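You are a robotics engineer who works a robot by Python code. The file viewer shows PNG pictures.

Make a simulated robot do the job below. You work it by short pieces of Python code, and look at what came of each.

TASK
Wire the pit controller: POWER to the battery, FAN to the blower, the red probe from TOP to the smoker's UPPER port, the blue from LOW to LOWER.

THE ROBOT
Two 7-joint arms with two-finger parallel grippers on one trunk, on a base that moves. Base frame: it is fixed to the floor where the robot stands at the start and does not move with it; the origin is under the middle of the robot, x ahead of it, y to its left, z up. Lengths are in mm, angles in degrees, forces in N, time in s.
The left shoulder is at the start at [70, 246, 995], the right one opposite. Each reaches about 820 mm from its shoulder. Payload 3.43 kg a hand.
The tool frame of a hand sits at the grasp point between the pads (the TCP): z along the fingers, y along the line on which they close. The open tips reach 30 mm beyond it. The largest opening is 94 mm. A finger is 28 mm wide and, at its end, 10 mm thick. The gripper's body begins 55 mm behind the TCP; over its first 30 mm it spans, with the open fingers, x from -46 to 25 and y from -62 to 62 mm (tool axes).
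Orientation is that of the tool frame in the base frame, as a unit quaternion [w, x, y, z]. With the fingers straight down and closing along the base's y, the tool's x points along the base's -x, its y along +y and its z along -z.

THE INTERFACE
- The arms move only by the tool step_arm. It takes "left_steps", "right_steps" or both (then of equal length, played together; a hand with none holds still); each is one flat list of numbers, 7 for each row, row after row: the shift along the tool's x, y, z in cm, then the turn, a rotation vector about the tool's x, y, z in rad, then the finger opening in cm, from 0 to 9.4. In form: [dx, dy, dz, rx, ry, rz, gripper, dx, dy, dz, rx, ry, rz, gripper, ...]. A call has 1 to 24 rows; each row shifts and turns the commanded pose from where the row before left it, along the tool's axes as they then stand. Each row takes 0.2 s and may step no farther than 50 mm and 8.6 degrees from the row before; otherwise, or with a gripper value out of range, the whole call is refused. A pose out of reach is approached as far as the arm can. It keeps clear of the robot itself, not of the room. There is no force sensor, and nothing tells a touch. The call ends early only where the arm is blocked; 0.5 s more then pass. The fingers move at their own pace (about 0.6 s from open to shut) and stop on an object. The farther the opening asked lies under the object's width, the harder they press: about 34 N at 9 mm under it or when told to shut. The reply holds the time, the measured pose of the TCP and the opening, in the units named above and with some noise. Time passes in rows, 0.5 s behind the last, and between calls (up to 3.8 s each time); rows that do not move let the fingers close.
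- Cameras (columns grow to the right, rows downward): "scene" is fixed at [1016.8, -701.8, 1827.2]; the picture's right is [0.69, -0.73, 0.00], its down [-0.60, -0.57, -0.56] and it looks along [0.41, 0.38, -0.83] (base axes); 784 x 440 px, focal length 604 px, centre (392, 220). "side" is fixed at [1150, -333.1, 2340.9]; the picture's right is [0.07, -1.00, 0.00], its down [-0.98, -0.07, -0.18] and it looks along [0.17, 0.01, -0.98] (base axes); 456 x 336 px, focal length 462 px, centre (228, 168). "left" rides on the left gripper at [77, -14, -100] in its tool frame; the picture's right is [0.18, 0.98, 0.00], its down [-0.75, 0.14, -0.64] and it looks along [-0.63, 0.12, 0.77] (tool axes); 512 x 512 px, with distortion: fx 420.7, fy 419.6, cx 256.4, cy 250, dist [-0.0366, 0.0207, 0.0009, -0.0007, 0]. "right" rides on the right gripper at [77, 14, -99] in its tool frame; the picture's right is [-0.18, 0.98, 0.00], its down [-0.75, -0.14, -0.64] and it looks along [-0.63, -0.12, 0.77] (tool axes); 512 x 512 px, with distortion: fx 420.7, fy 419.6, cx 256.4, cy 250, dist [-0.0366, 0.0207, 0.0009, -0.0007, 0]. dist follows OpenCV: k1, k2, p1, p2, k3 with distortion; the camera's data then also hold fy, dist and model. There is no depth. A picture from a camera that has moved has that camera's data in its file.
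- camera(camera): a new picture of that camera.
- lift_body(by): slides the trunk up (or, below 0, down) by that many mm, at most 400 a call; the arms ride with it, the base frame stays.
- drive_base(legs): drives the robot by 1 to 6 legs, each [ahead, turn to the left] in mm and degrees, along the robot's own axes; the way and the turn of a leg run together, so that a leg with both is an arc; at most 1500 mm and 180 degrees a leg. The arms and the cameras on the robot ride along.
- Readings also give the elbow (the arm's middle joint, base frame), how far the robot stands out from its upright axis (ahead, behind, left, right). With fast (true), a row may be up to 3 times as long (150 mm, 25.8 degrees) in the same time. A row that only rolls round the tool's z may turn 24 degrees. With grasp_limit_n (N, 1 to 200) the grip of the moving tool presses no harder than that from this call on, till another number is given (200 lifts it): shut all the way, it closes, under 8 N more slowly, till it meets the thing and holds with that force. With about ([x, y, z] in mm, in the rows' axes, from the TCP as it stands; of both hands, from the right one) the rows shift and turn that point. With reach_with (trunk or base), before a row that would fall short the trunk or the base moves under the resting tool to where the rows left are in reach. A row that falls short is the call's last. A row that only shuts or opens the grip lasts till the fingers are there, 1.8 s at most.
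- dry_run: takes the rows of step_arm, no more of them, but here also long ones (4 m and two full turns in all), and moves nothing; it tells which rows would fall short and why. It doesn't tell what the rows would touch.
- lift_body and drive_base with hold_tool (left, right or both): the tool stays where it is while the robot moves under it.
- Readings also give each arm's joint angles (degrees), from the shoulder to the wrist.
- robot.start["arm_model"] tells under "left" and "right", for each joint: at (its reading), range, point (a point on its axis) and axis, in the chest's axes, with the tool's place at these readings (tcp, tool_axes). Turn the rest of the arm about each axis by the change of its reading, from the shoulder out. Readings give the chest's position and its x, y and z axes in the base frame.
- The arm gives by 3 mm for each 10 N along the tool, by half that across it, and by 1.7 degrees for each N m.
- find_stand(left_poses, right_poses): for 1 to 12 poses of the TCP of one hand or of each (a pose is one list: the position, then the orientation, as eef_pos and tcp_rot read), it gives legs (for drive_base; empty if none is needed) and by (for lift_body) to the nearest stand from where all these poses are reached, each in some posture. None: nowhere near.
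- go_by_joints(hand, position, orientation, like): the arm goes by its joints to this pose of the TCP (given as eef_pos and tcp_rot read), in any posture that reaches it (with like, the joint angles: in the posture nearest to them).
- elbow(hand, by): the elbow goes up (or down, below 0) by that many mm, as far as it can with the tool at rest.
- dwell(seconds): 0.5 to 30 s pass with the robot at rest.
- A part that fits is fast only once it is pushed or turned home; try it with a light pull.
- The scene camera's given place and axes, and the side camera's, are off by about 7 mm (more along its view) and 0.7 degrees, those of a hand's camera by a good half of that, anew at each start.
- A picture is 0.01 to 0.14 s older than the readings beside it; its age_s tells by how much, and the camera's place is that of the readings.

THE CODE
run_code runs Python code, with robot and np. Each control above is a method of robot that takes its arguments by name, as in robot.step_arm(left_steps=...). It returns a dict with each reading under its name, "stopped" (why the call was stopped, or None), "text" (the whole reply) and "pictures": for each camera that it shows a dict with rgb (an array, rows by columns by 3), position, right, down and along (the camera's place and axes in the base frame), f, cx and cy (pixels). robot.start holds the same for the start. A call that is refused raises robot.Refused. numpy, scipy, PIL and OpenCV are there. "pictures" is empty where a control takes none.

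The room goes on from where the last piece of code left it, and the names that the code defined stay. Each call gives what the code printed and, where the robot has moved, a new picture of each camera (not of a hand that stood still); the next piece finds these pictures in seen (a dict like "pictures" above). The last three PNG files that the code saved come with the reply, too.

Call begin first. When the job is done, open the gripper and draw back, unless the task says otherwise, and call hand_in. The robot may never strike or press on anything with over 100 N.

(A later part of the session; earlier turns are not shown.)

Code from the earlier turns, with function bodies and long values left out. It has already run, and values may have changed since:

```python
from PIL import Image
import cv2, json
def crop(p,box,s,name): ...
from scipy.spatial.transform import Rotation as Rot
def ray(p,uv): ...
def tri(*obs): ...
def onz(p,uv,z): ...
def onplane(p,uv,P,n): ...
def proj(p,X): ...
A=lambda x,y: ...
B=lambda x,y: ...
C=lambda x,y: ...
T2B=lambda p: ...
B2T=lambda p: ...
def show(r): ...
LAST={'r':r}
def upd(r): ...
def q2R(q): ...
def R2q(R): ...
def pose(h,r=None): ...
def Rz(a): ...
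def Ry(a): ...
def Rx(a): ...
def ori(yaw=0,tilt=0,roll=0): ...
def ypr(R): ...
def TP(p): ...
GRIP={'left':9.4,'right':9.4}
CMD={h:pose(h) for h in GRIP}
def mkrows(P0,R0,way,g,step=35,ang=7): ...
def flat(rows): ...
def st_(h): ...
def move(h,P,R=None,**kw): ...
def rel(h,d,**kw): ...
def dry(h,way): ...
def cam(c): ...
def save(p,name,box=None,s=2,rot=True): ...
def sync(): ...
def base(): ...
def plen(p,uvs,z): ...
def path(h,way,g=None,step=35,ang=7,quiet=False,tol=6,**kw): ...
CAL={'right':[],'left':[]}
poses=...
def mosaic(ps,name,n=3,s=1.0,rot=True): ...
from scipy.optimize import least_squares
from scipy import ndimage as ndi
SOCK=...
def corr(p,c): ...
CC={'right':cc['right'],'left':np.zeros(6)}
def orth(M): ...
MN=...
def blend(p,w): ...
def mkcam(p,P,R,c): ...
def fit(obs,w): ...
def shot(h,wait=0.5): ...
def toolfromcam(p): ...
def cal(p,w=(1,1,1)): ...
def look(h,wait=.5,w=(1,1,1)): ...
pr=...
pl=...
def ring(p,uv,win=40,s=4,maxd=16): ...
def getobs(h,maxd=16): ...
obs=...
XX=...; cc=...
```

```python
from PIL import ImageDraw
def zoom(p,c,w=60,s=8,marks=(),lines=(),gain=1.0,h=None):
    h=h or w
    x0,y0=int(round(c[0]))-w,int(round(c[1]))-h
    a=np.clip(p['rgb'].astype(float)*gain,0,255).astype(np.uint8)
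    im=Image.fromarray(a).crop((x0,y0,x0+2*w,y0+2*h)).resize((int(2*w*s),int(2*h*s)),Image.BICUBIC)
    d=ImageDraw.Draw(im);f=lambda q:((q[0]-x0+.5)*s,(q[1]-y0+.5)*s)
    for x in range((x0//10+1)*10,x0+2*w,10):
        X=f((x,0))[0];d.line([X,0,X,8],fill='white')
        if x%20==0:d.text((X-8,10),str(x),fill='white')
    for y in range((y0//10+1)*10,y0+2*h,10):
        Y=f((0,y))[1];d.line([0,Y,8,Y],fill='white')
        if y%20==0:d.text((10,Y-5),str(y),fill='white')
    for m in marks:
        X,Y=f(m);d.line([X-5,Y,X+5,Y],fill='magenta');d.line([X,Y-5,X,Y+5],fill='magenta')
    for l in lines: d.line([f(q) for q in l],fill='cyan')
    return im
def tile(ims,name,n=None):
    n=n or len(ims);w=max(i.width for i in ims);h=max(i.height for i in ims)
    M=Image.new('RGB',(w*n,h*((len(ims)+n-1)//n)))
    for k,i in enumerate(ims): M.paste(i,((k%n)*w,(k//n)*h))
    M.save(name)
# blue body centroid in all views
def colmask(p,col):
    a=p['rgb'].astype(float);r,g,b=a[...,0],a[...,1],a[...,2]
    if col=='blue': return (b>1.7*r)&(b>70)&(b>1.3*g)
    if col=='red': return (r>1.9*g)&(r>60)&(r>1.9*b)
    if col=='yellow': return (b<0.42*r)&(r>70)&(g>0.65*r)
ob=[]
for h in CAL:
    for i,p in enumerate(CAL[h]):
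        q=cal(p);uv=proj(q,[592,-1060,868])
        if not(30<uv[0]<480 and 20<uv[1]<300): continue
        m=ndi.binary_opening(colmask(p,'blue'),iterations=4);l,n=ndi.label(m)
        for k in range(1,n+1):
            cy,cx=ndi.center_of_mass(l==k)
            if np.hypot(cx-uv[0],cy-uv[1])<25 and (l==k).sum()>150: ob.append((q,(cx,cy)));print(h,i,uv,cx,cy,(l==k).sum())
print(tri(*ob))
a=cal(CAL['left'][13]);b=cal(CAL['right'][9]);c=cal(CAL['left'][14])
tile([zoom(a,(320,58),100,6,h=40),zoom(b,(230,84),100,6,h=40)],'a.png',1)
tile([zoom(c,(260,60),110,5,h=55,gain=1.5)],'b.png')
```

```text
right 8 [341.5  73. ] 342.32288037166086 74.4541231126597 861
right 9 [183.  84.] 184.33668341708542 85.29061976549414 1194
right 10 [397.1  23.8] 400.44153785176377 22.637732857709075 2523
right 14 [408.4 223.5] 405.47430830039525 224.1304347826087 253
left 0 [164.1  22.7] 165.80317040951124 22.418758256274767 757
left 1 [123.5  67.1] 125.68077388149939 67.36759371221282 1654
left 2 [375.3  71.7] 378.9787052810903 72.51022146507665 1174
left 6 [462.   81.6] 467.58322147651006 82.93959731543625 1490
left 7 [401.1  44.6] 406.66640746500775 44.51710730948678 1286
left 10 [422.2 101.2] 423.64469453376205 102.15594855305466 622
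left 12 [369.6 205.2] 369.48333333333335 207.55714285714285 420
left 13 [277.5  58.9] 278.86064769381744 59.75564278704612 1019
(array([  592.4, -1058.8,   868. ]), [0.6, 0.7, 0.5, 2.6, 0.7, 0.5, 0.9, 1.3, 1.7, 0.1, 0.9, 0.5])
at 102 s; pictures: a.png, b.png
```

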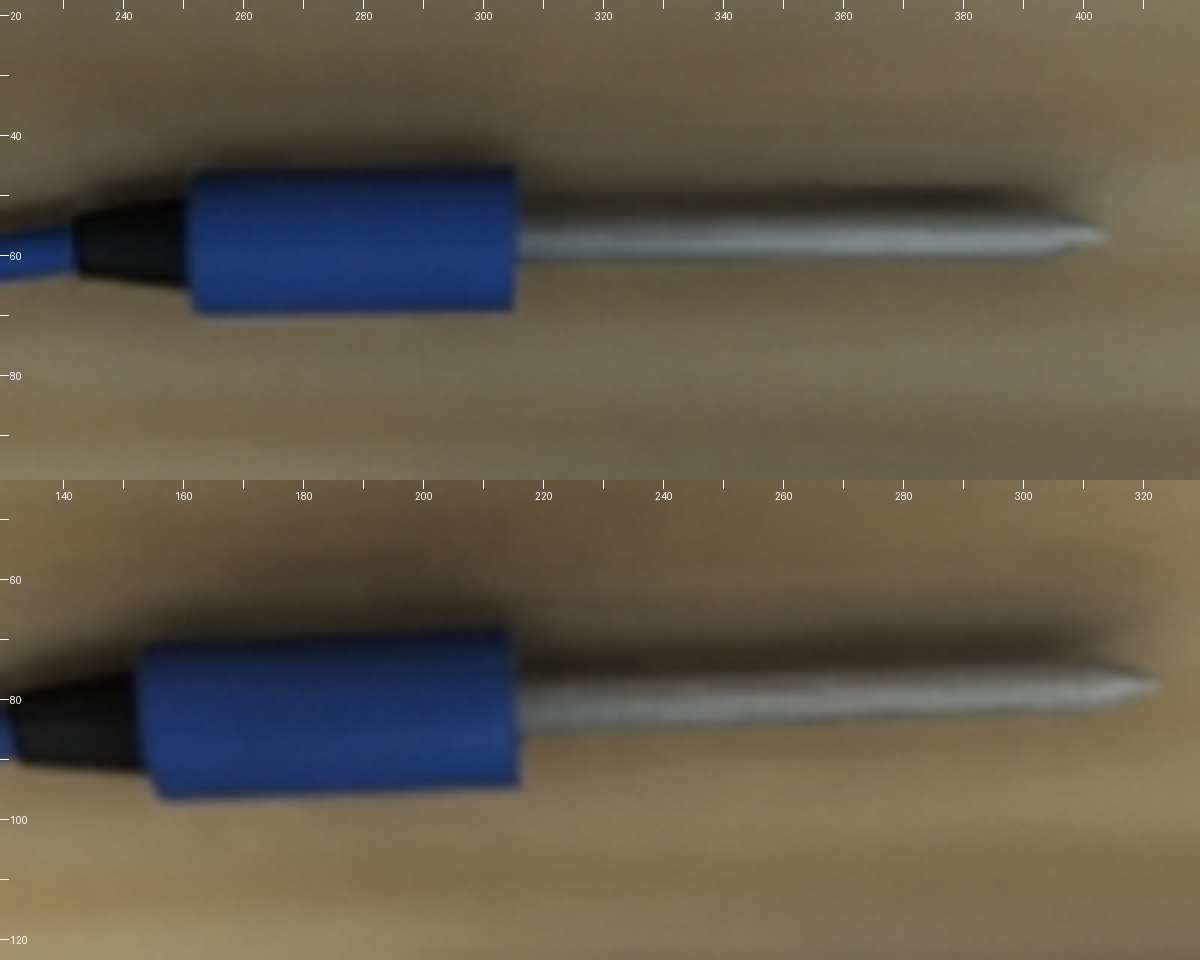

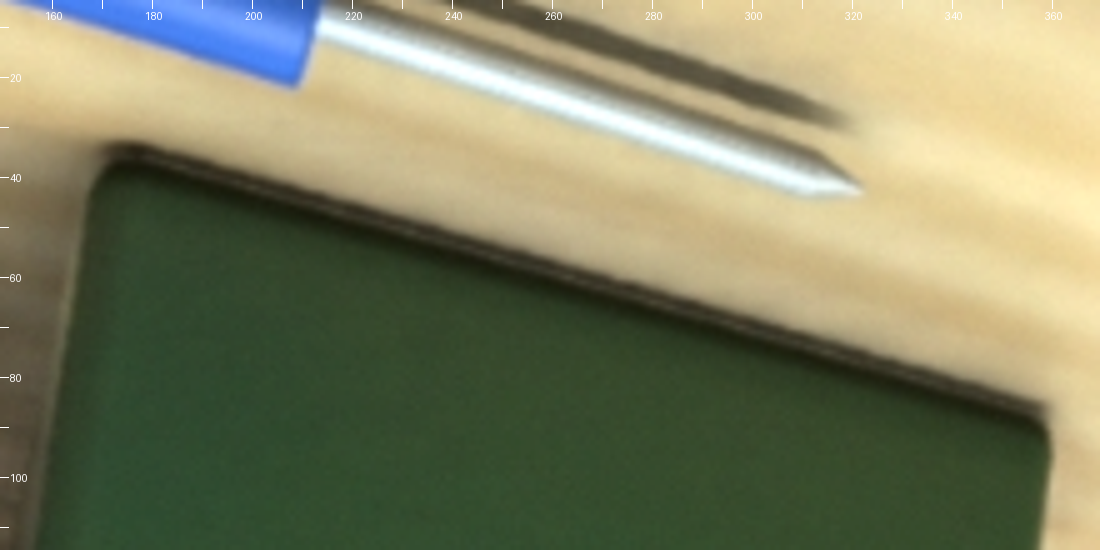

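```python
print('tip',tri((a,(404,56.5)),(b,(323,77.5)),(c,(322,42.5))))
for q,l in((a,[(232,59.5),(251,58),(305.5,57.5),(404,56.5),(280,45.5),(280,70),(350,53),(350,61.5)]),(b,[(132,85),(153,83.5),(215.5,81.5),(323,77.5),(185,69.5),(185,96)])):
    X=np.array([onz(q,x,867.5) for x in l]);print(X);print('dia',np.linalg.norm(np.array(l[4])-l[5])*np.dot(X[4]-q['position'],q['along'])/420)
P=SOCK['OUT']
print([onplane(c,x,P,np.array([1,0,0])) for x in [(176,37),(355,88),(260,60),(131,285),(330,309)]])
# rectified front faces
def rect(p,O,ex,ey,wx,wy,s=5):
    xs=np.arange(wx[0],wx[1],1/s);ys=np.arange(wy[0],wy[1],1/s)
    X=np.asarray(O,float)+xs[None,:,None]*np.asarray(ex,float)+ys[:,None,None]*np.asarray(ey,float)
    uv=proj(p,X.reshape(-1,3)).reshape(len(ys),len(xs),2).astype(np.float32)
    im=Image.fromarray(cv2.remap(p['rgb'],uv[...,0],uv[...,1],cv2.INTER_CUBIC));d=ImageDraw.Draw(im)
    g=10 if s>=4 else 20
    for x in range(int(np.ceil(wx[0]/g)*g),int(wx[1]),g): d.line([(x-wx[0])*s,0,(x-wx[0])*s,8],fill='white');d.text(((x-wx[0])*s-8,10),str(x),fill='white')
    for y in range(int(np.ceil(wy[0]/g)*g),int(wy[1]),g): d.line([0,(y-wy[0])*s,8,(y-wy[0])*s],fill='white');d.text((10,(y-wy[0])*s-5),str(y),fill='white')
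    return im
tile([rect(c,P,(0,-1,0),(0,0,-1),(-65,65),(-100,60),4),rect(cal(CAL['right'][16]),SOCK['LOW'],(-.0115,-1,0),(0,0,-1),(-130,110),(-100,60),4)],'a.png')
tile([rect(cal(CAL['left'][i]),P,(0,-1,0),(0,0,-1),(-65,65),(-100,60),4) for i in (0,1,13)],'b.png')
```

```text
tip (array([ 593.9, -995.9,  866.7]), [0.2, 0.2, 0.1])
[[  591.7 -1083.7   867.5]
 [  591.3 -1073.7   867.5]
 [  592.1 -1045.7   867.5]
 [  593.2  -996.2   867.5]
 [  584.8 -1058.5   867.5]
 [  599.  -1059.    867.5]
 [  590.3 -1023.4   867.5]
 [  595.2 -1022.9   867.5]]
dia 12.177478004140028
[[  591.2 -1082.8   867.5]
 [  591.1 -1073.4   867.5]
 [  592.1 -1045.3   867.5]
 [  593.4  -996.    867.5]
 [  584.5 -1058.    867.5]
 [  599.6 -1060.3   867.5]]
dia 11.501536202340912
[array([  633.6, -1056. ,   863.3]), array([ 633.6, -956.3,  863.3]), array([  633.6, -1012.5,   862.9]), array([  633.6, -1059.8,   986. ]), array([ 633.6, -953.1,  987.4])]
at 102 s; pictures: a.png, b.png
```

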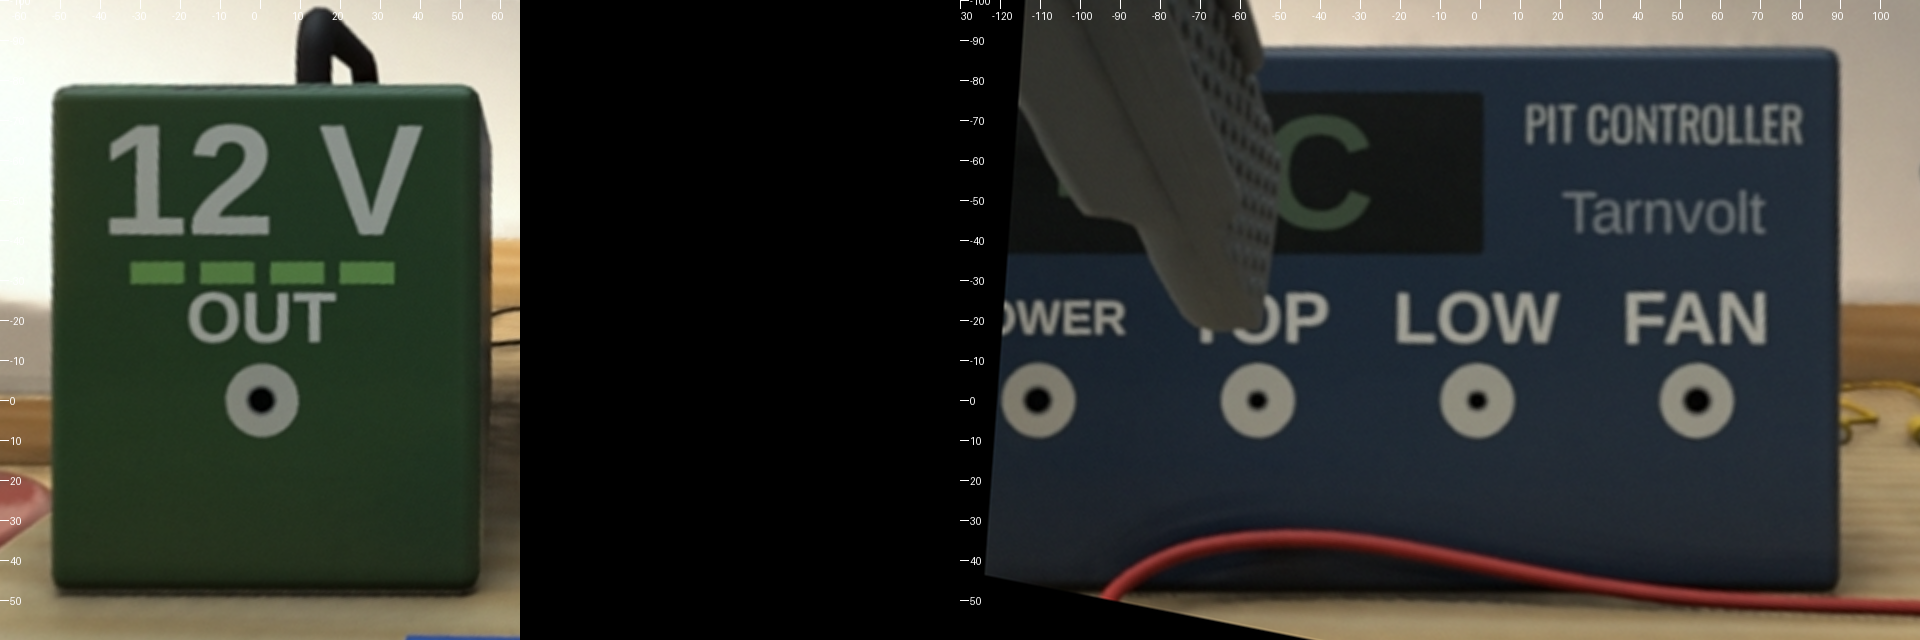

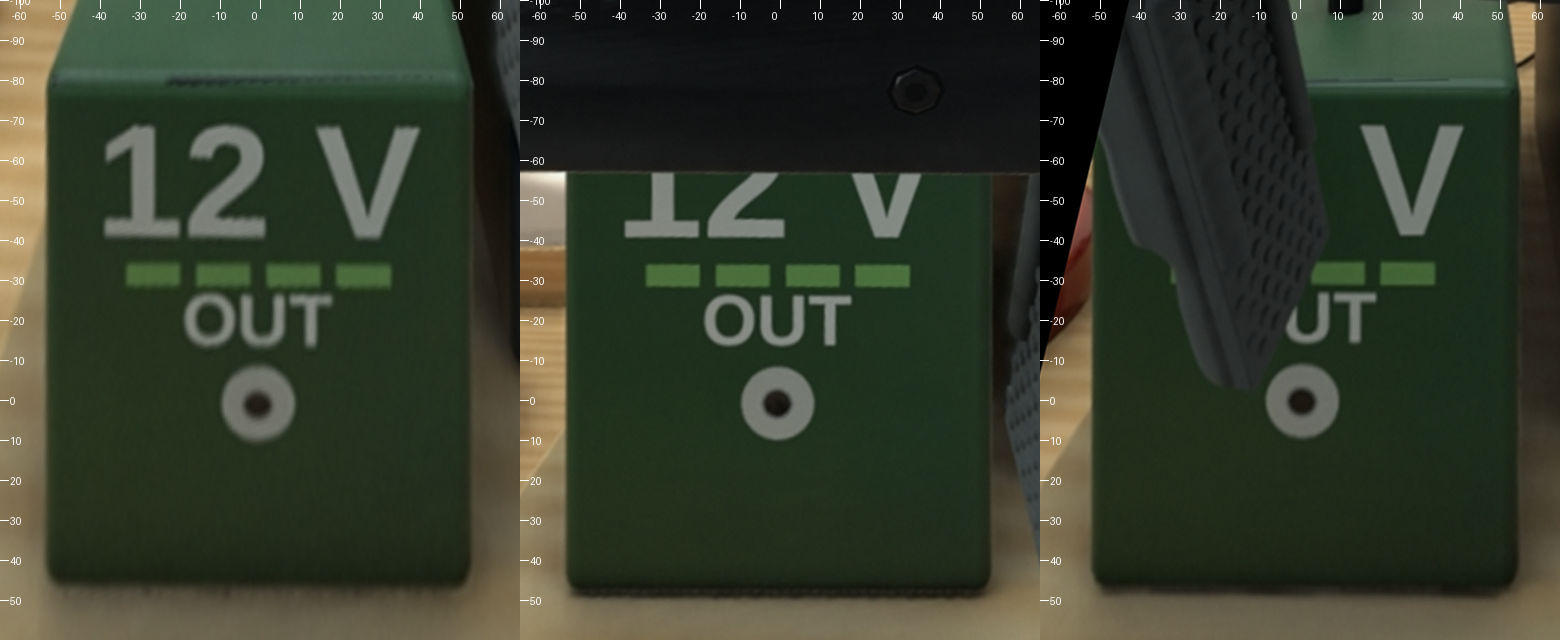

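```python
ZT=861.;ZP=867.
def tcam(p):
    return mkcam(p,np.zeros(3),np.eye(3),CC[p['name']])
def fingerlines(p,op):
    q=tcam(p);L=[]
    for s in(-1,1):
        L.append(proj(q,[[14,s*op/2,-10],[14,s*op/2,30],[-14,s*op/2,30],[-14,s*op/2,-10]]))
    return L
move('left',(560,-1000,1060),ori(0,10),quiet=True)
pl_=shot('left');pr_=shot('right')
def grip(h,g,**kw):
    GRIP[h]=g;r=upd(robot.step_arm(**{h+'_steps':[0,0,0,0,0,0,g]},**kw));print(h,'opening',r[h+'_opening'],r['stopped']);return r
grip('left',1.2);grip('right',1.2)
pl2=shot('left');pr2=shot('right')
tile([zoom(p,(256,210),220,2.6,h=130,lines=fingerlines(p,op),gain=1.5) for p,op in((pl_,94),(pr_,94))],'a.png',1)
tile([zoom(p,(256,230),100,4.5,h=120,lines=fingerlines(p,op),gain=1.5) for p,op in((pl2,LAST['r']['left_opening']),(pr2,LAST['r']['right_opening']))],'b.png')
```

```text
left opening 11.4 None
right opening 11.8 None
at 108 s; pictures: scene, right, left, side, a.png, b.png
```

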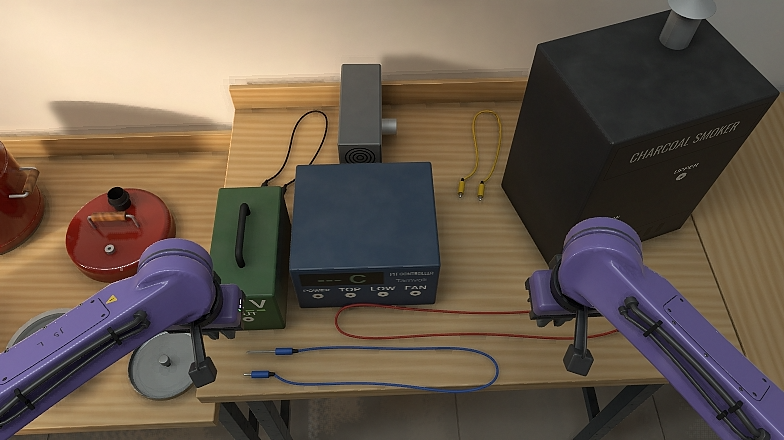

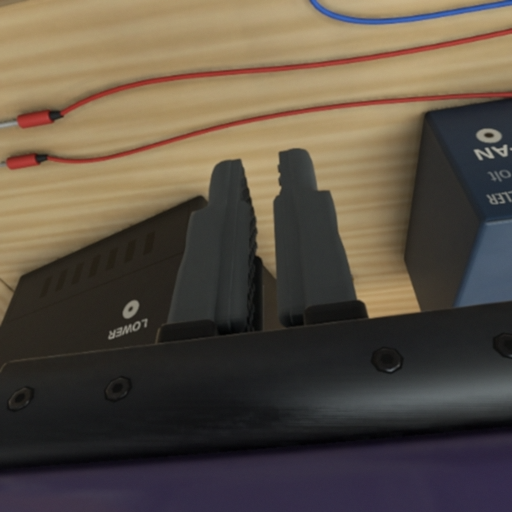

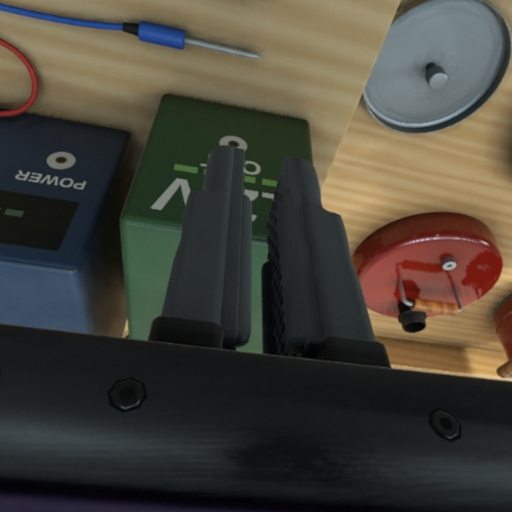

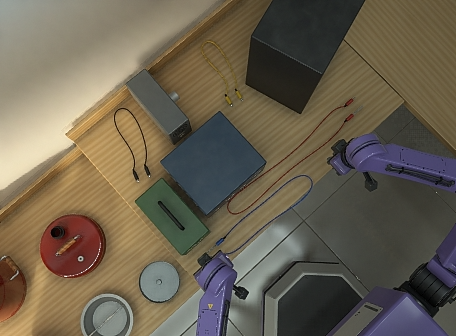

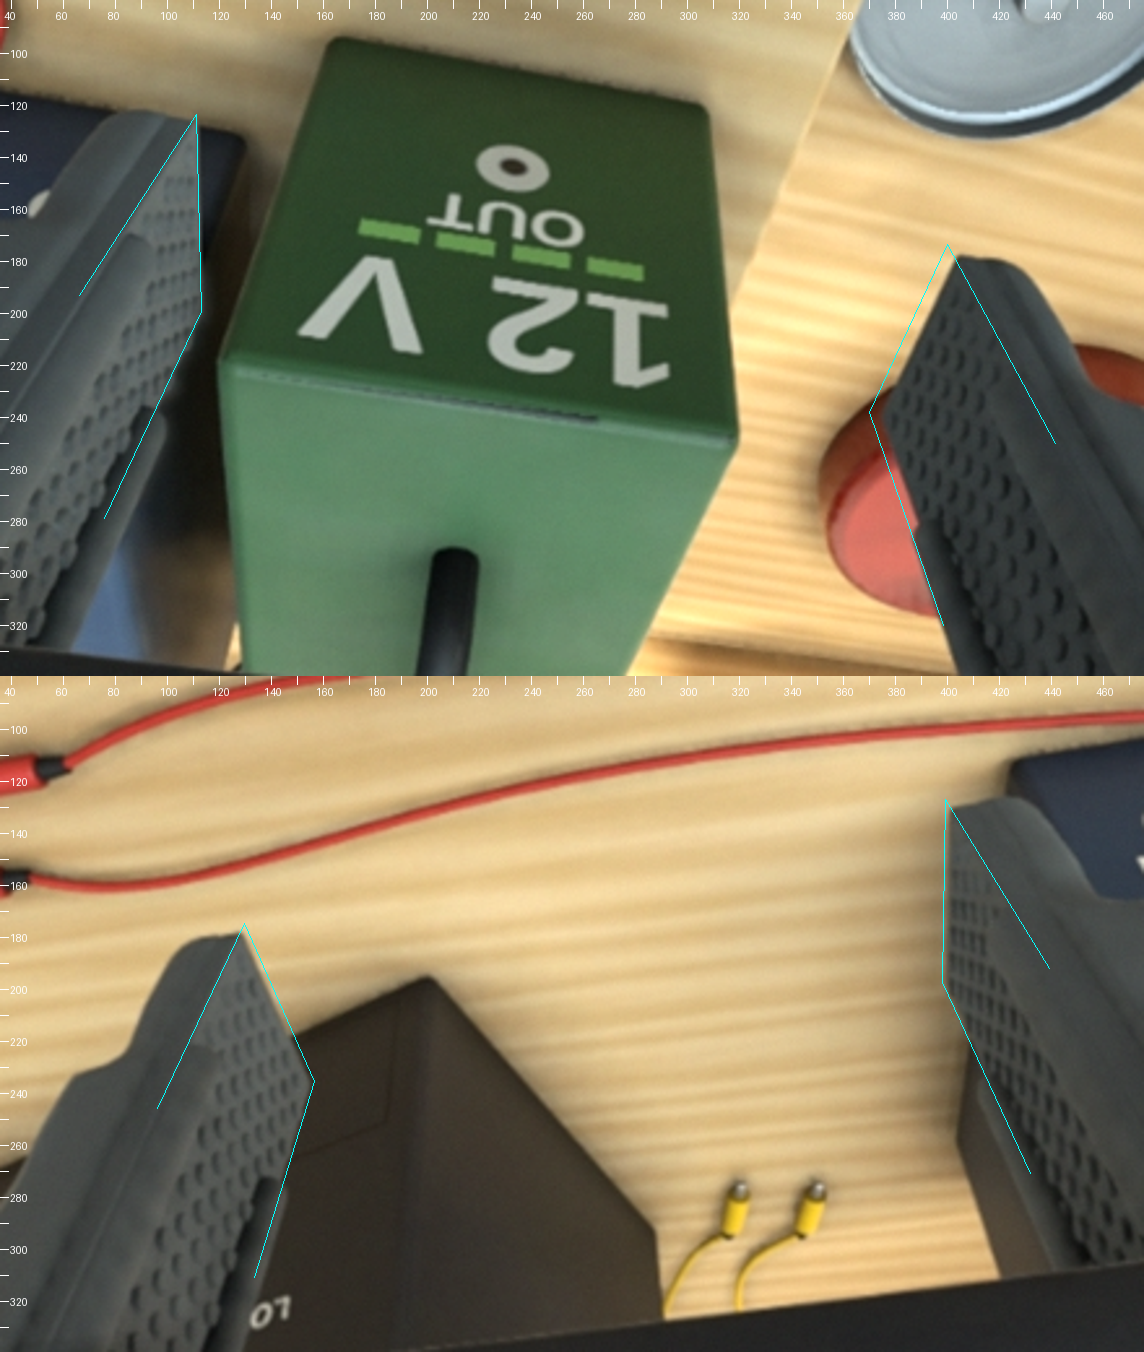

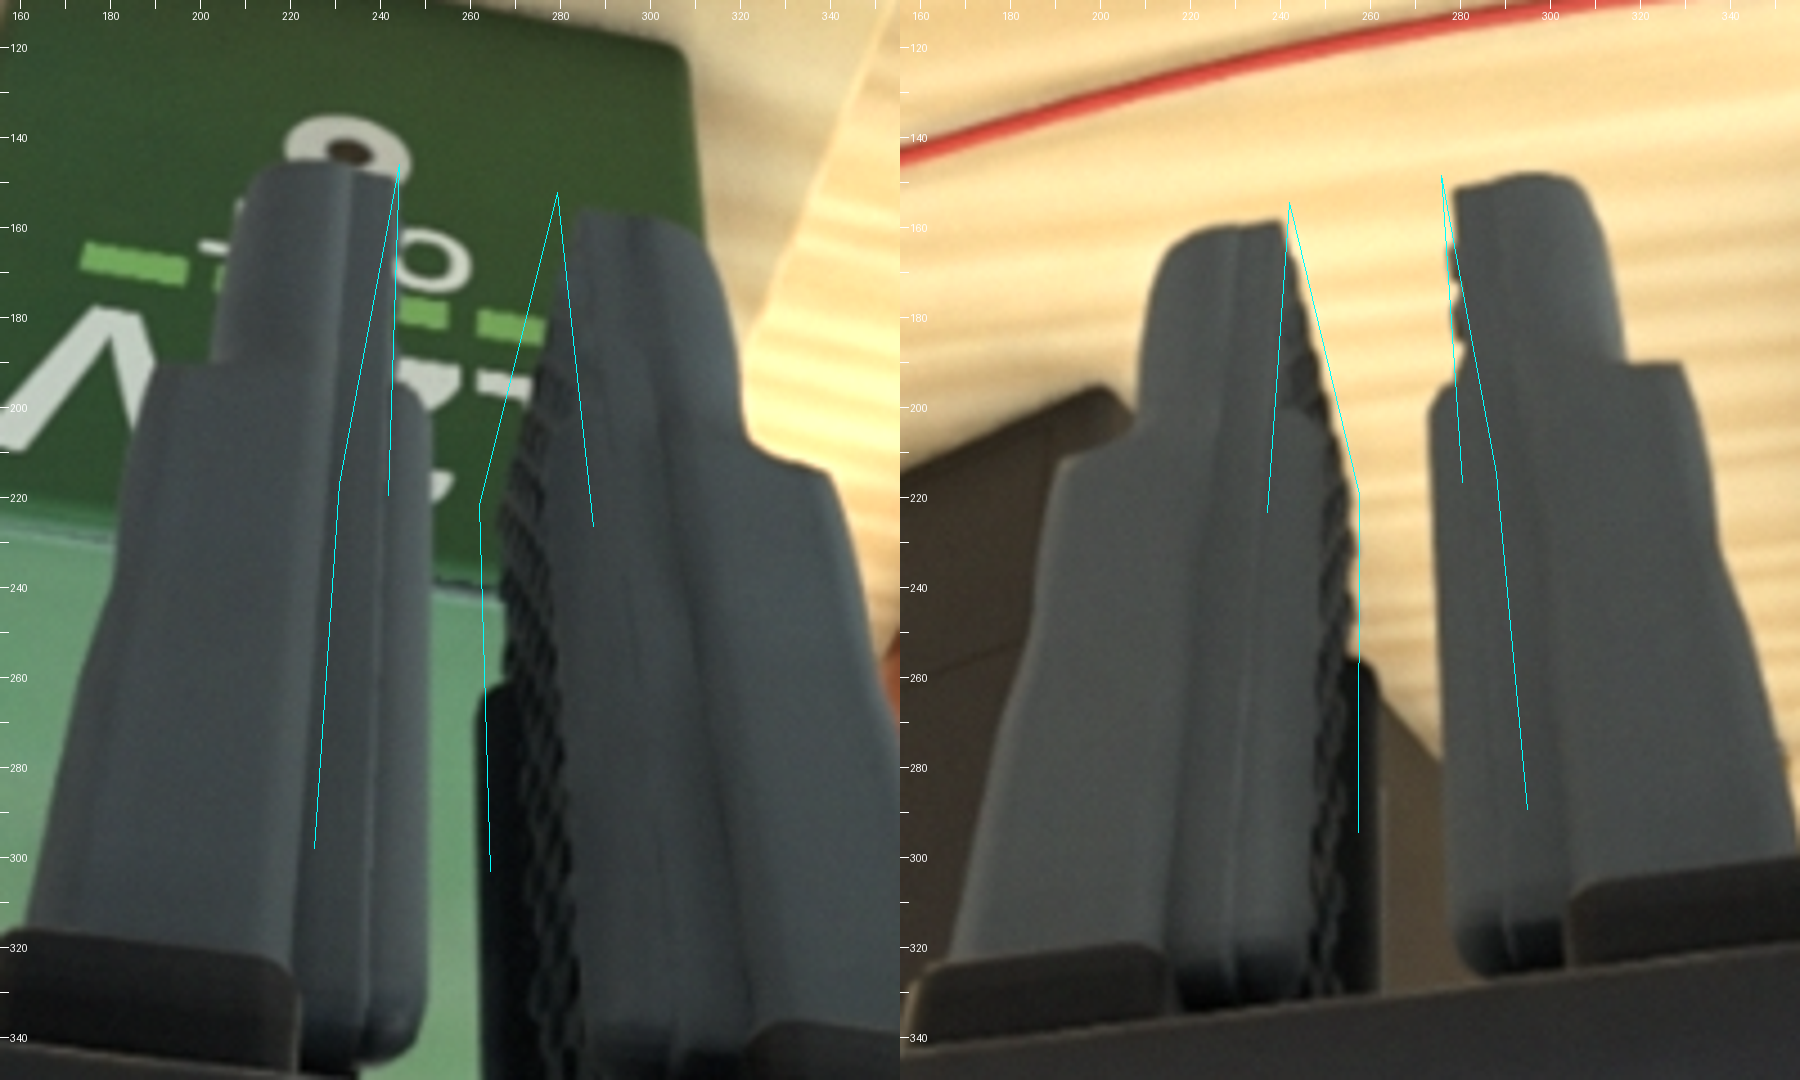

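```python
def legs_to(u,v,hd):
    b=base();d=np.array([u,v])-b[:2];L=np.linalg.norm(d);a=np.degrees(np.arctan2(d[1],d[0]))
    w=lambda x:(x+180)%360-180
    if abs(w(a-b[2]))>90: a=w(a+180);L=-L
    legs=[[0,w(a-b[2])],[L,0],[0,w(hd-a)]]
    return [[float(x) for x in l] for l in legs if abs(l[0])>2 or abs(l[1])>0.5]
def drive(legs,**kw):
    r=upd(robot.drive_base(legs=legs,**kw));sync();print('base',base(),'stopped',r['stopped'])
    if r['stopped']: print(r['text'])
def lift(by,**kw):
    r=upd(robot.lift_body(by=by,**kw));sync();print('chest',r['chest position'][2],r['stopped'])
move('right',(440,-1420,1120),ori(0,0),g=3.5)
move('left',(560,-960,1150),ori(0,0),g=3.5)
print(legs_to(260,-1225,-25))
drive(legs_to(260,-1225,-25))
for h in GRIP: st_(h)
```

```text
right P [  438.8 -1420.2  1122.3] ypr [-0.2  0.5 -0.3] err [-1.2 -0.2  2.3] open 34.7 J [155.6, 59.8, 57.0, 112.4, -6.7, -129.3, 94.7] chest 1074.1 t 109.2 stopped None
left P [ 558.9 -959.  1150.6] ypr [ 0.2 -0.1  0. ] err [-1.1  1.   0.6] open 34.3 J [143.9, 31.2, 55.3, 79.0, -5.1, -121.5, 78.1] chest 1073.4 t 110.4 stopped None
[[0.0, -17.150818625062584], [224.04326832638142, 0.0], [0.0, -8.44918137493741]]
base [  260.3 -1228.2   -25.1] stopped None
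left P [  811.4 -1264.3  1149.8] ypr [-25.8  -0.    0. ] err [0. 0. 0.] open 34.3 J [143.9, 31.3, 55.3, 79.1, -5.1, -121.4, 77.6] chest 1072.4 t 114.4 stopped None
right P [  505.4 -1628.8  1122. ] ypr [-25.7   0.1  -0.4] err [0. 0. 0.] open 34.7 J [155.7, 59.6, 56.7, 112.2, -6.3, -129.6, 94.6] chest 1072.4 t 114.4 stopped None
at 114 s; pictures: scene, right, left, side
```

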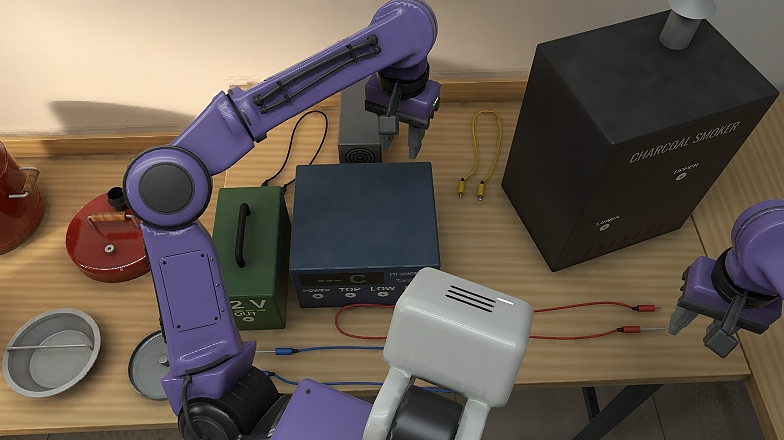

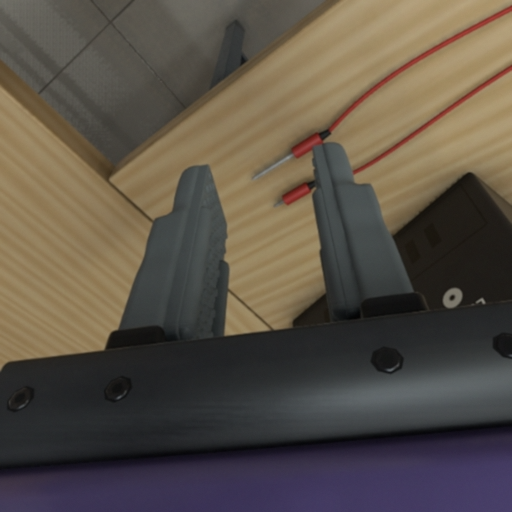

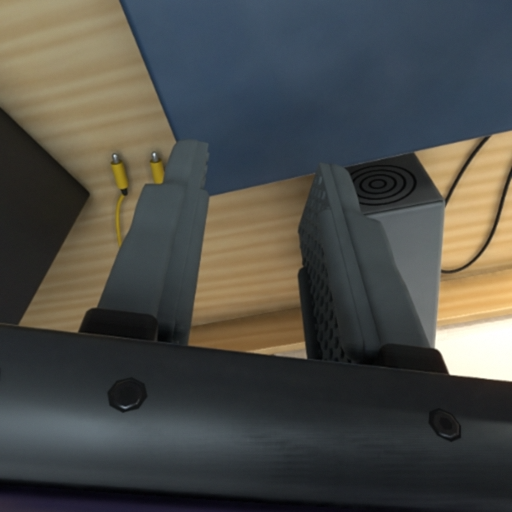

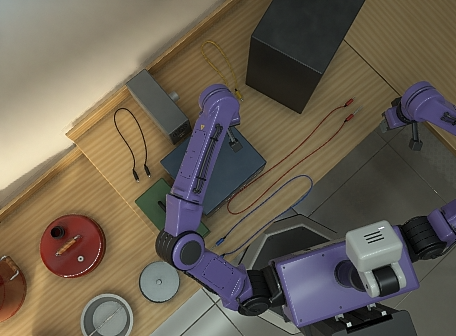

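```python
lift(80)
def ptool(tip,R): return np.asarray(tip,float)-R@np.array([0,0,30.])
way=[([860,-1060,1150],ori(-70,0)),([900,-1030,1100],ori(-135,0)),([930,-1020,1050],ori(-195,5))]
dry('left',way+[(ptool([935,-1010,866],ori(-197,20)),ori(-197,20))])
path('left',way,g=6)
pA=look('left');print(B2T(LAST['r']['left_elbow']))
save(pA,'a.png',s=2,rot=False)
```

```text
chest 1153.5 None
every row is in reach
left P [  930.1 -1019.7  1051.1] ypr [165.    5.   -0.1] err [0.1 0.3 1.1] open 59.6 J [107.6, 67.6, 80.7, 78.3, -36.7, -129.2, -112.7] chest 1153.5 t 122.4 stopped None
[ 661.  -853.9 1188.6]
at 123 s; pictures: scene, right, left, side, a.png
```

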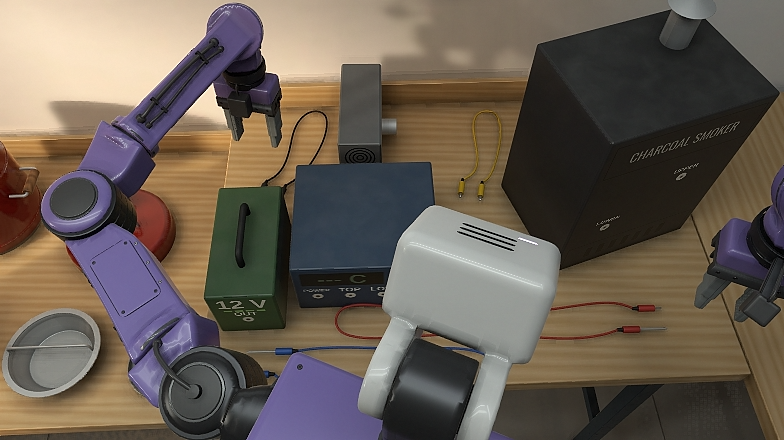

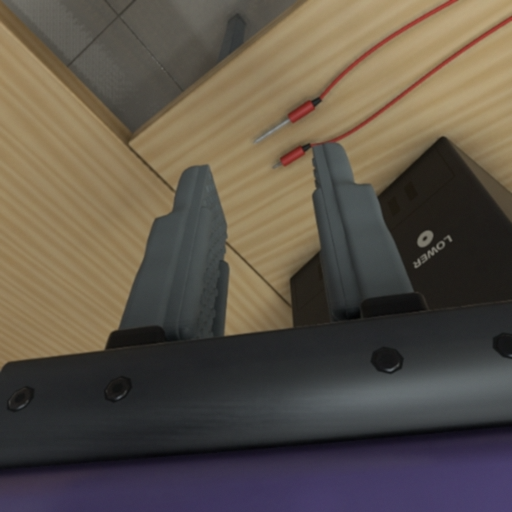

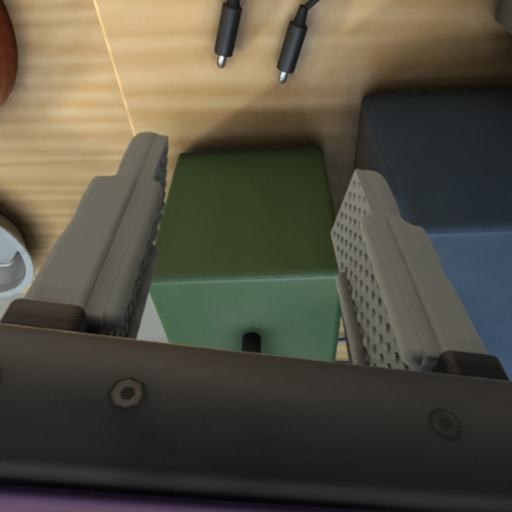

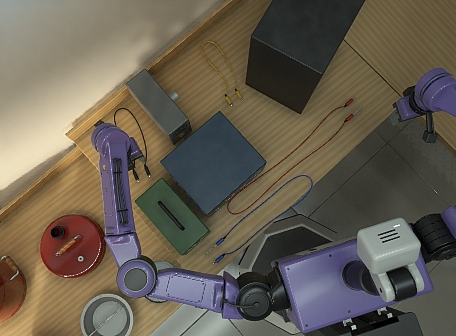

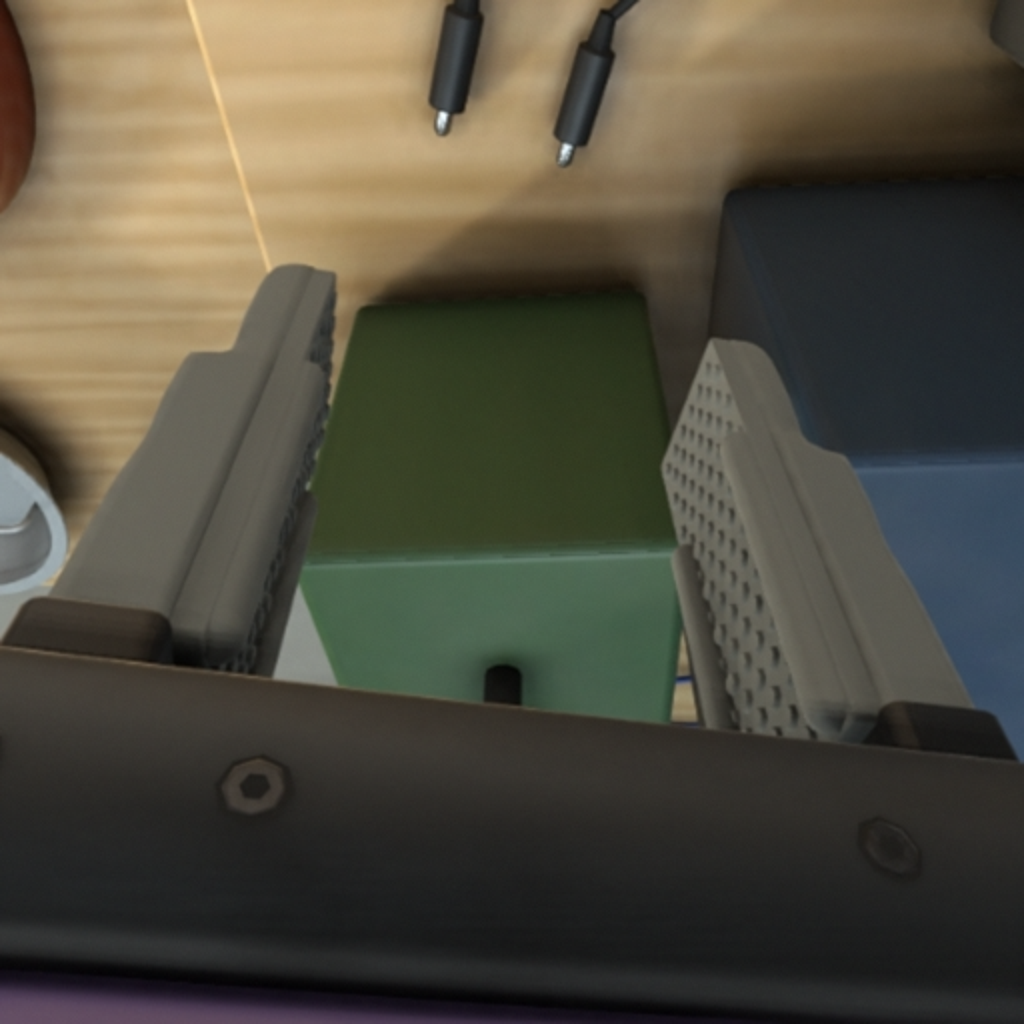

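```python
print([onz(pA,x,ZP) for x in [(221,67),(224,54),(231,8),(282,82),(286,70),(298,26)]])
print('bat back',[onz(pA,x,ZT) for x in [(179,154),(322,147)]],'ctl',[onz(pA,x,ZT) for x in [(363,96),(511,90)]])
R=ori(-195,20)
move('left',ptool([945,-1015,925],R),R)
pB=look('left')
def topview(p,c,w=50,s=6,z=None,h=None):
    h=h or w
    # picture up = +u, picture right = -v ; labels: x = -v, y = -u
    return rect(p,(0,0,ZP if z is None else z),(0,-1,0),(-1,0,0),(-c[1]-w,-c[1]+w),(-c[0]-h,-c[0]+h),s)
tile([topview(p,(930,-1030),50,7) for p in (pA,pB)],'a.png')
```

```text
[array([ 910.7, -994.5,  867. ]), array([ 918.6, -997.4,  867. ]), array([  944.1, -1004.7,   867. ]), array([  898.4, -1032.8,   867. ]), array([  906. , -1035.6,   867. ]), array([  931.7, -1043.4,   867. ])]
bat back [array([ 845.8, -953.6,  861. ]), array([  844.8, -1061.1,   861. ])] ctl [array([  882.8, -1087.5,   861. ]), array([  881.2, -1186.6,   861. ])]
left P [  954.8 -1015.7   955.6] ypr [165.1  20.1   0.2] err [-0.1  2.   2.4] open 59.6 J [92.2, 52.8, 80.6, 52.3, -32.6, -131.8, -122.3] chest 1158.6 t 124.2 stopped None
at 125 s; pictures: scene, left, side, a.png
```

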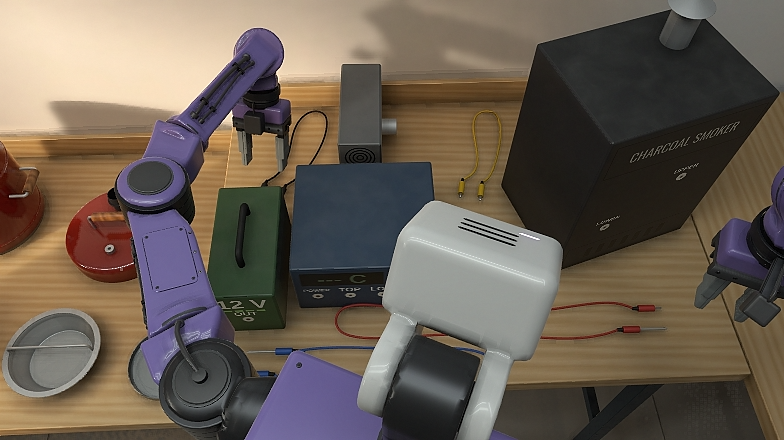

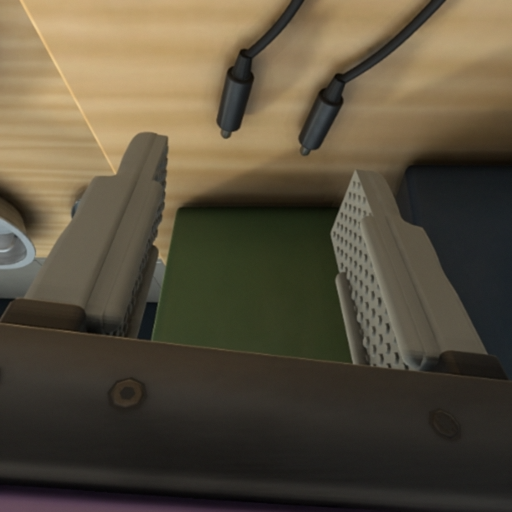

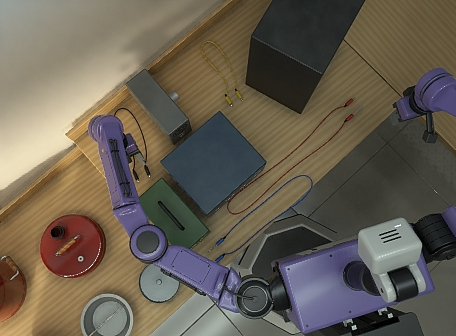

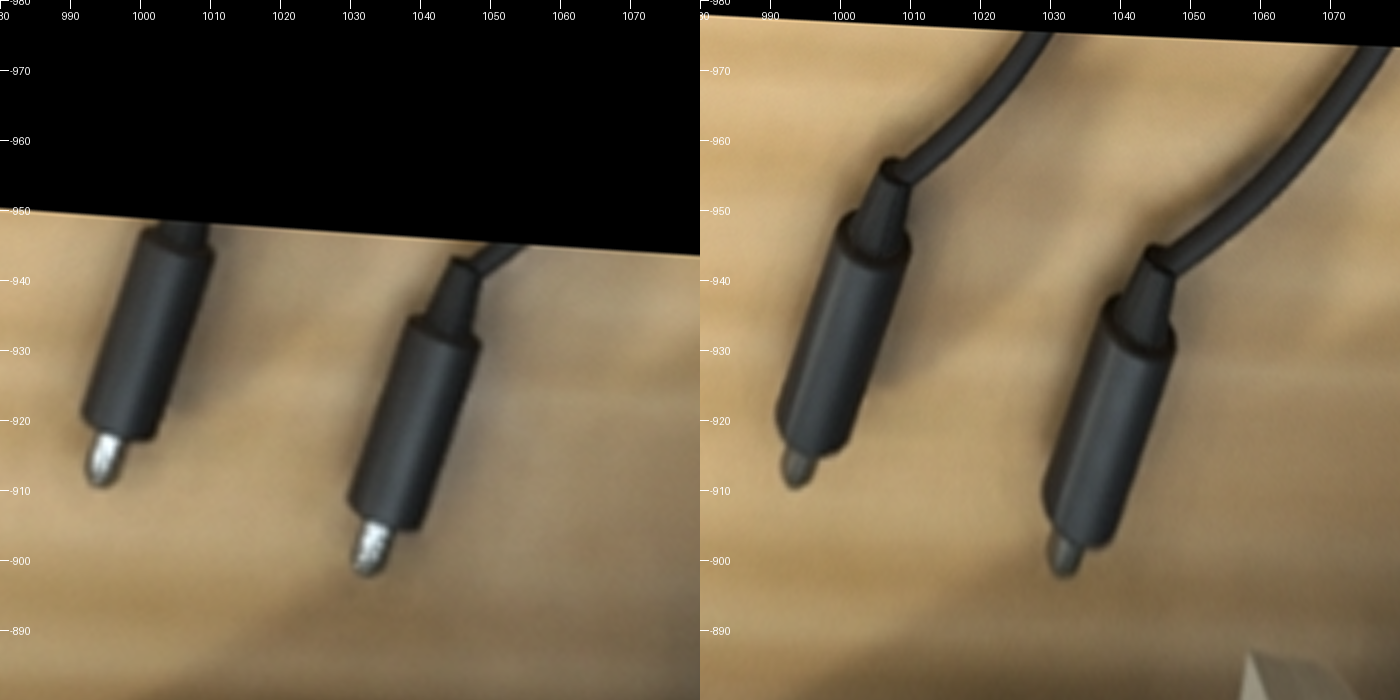

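```python
def dirv(yaw,pitch=0): return np.array([np.cos(np.radians(yaw))*np.cos(np.radians(pitch)),np.sin(np.radians(yaw))*np.cos(np.radians(pitch)),np.sin(np.radians(pitch))])
def grasp_pose(F,yaw,t=18,back=15.5,zs=None,clr=0.7):
    R=ori(yaw,t);tip=np.array([F[0],F[1],0.])-dirv(yaw)*back
    tip[2]=(ZT if zs is None else zs)+clr+14*np.sin(np.radians(t))
    return ptool(tip,R),R
def plug_lines(p,F,d,rb=5.5,pin=9.5,rp=2.75):
    F=np.asarray(F,float);d=np.asarray(d,float);d=d/np.linalg.norm(d)
    s=np.cross(d,F-p['position']);s/=np.linalg.norm(s);w=np.cross(d,s)
    circ=lambda c,r:proj(p,[c+r*(np.cos(a)*s+np.sin(a)*w) for a in np.linspace(0,2*np.pi,25)])
    L=[circ(F,rb),circ(F-28*d,rb)]
    for k in(-1,1):
        L.append(proj(p,[F+k*rb*s,F-28*d+k*rb*s]));L.append(proj(p,[F+k*rp*s,F+(pin-2)*d+k*rp*s,F+pin*d+k*rp*.4*s,F+pin*d]))
    return L
FA=np.array([919.5,-996.8,866.5]);yA=-196.6
Pg,Rg=grasp_pose(FA,yA)
move('left',Pg+[0,0,22],Rg,g=2.8)
p=look('left');print('blend err',p['Pb']-CMD['left'][0],ypr(p['Rb']))
tile([zoom(p,(256,170),110,4.5,lines=plug_lines(p,FA,dirv(yA)),gain=1.3),topview(p,(930,-1010),50,8)],'a.png')
print(B2T(LAST['r']['left_elbow']))
```

```text
left P [  943.5 -1003.2   917.5] ypr [163.5  18.    0.1] err [0.3 0.7 0.9] open 27.4 J [88.7, 58.0, 80.9, 59.7, -40.2, -122.1, -128.0] chest 1158.6 t 125.6 stopped None
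blend err [0.  0.5 0.6] [163.5  18.    0.1]
[ 687.9 -898.2 1147.8]
at 126 s; pictures: scene, left, side, a.png
```

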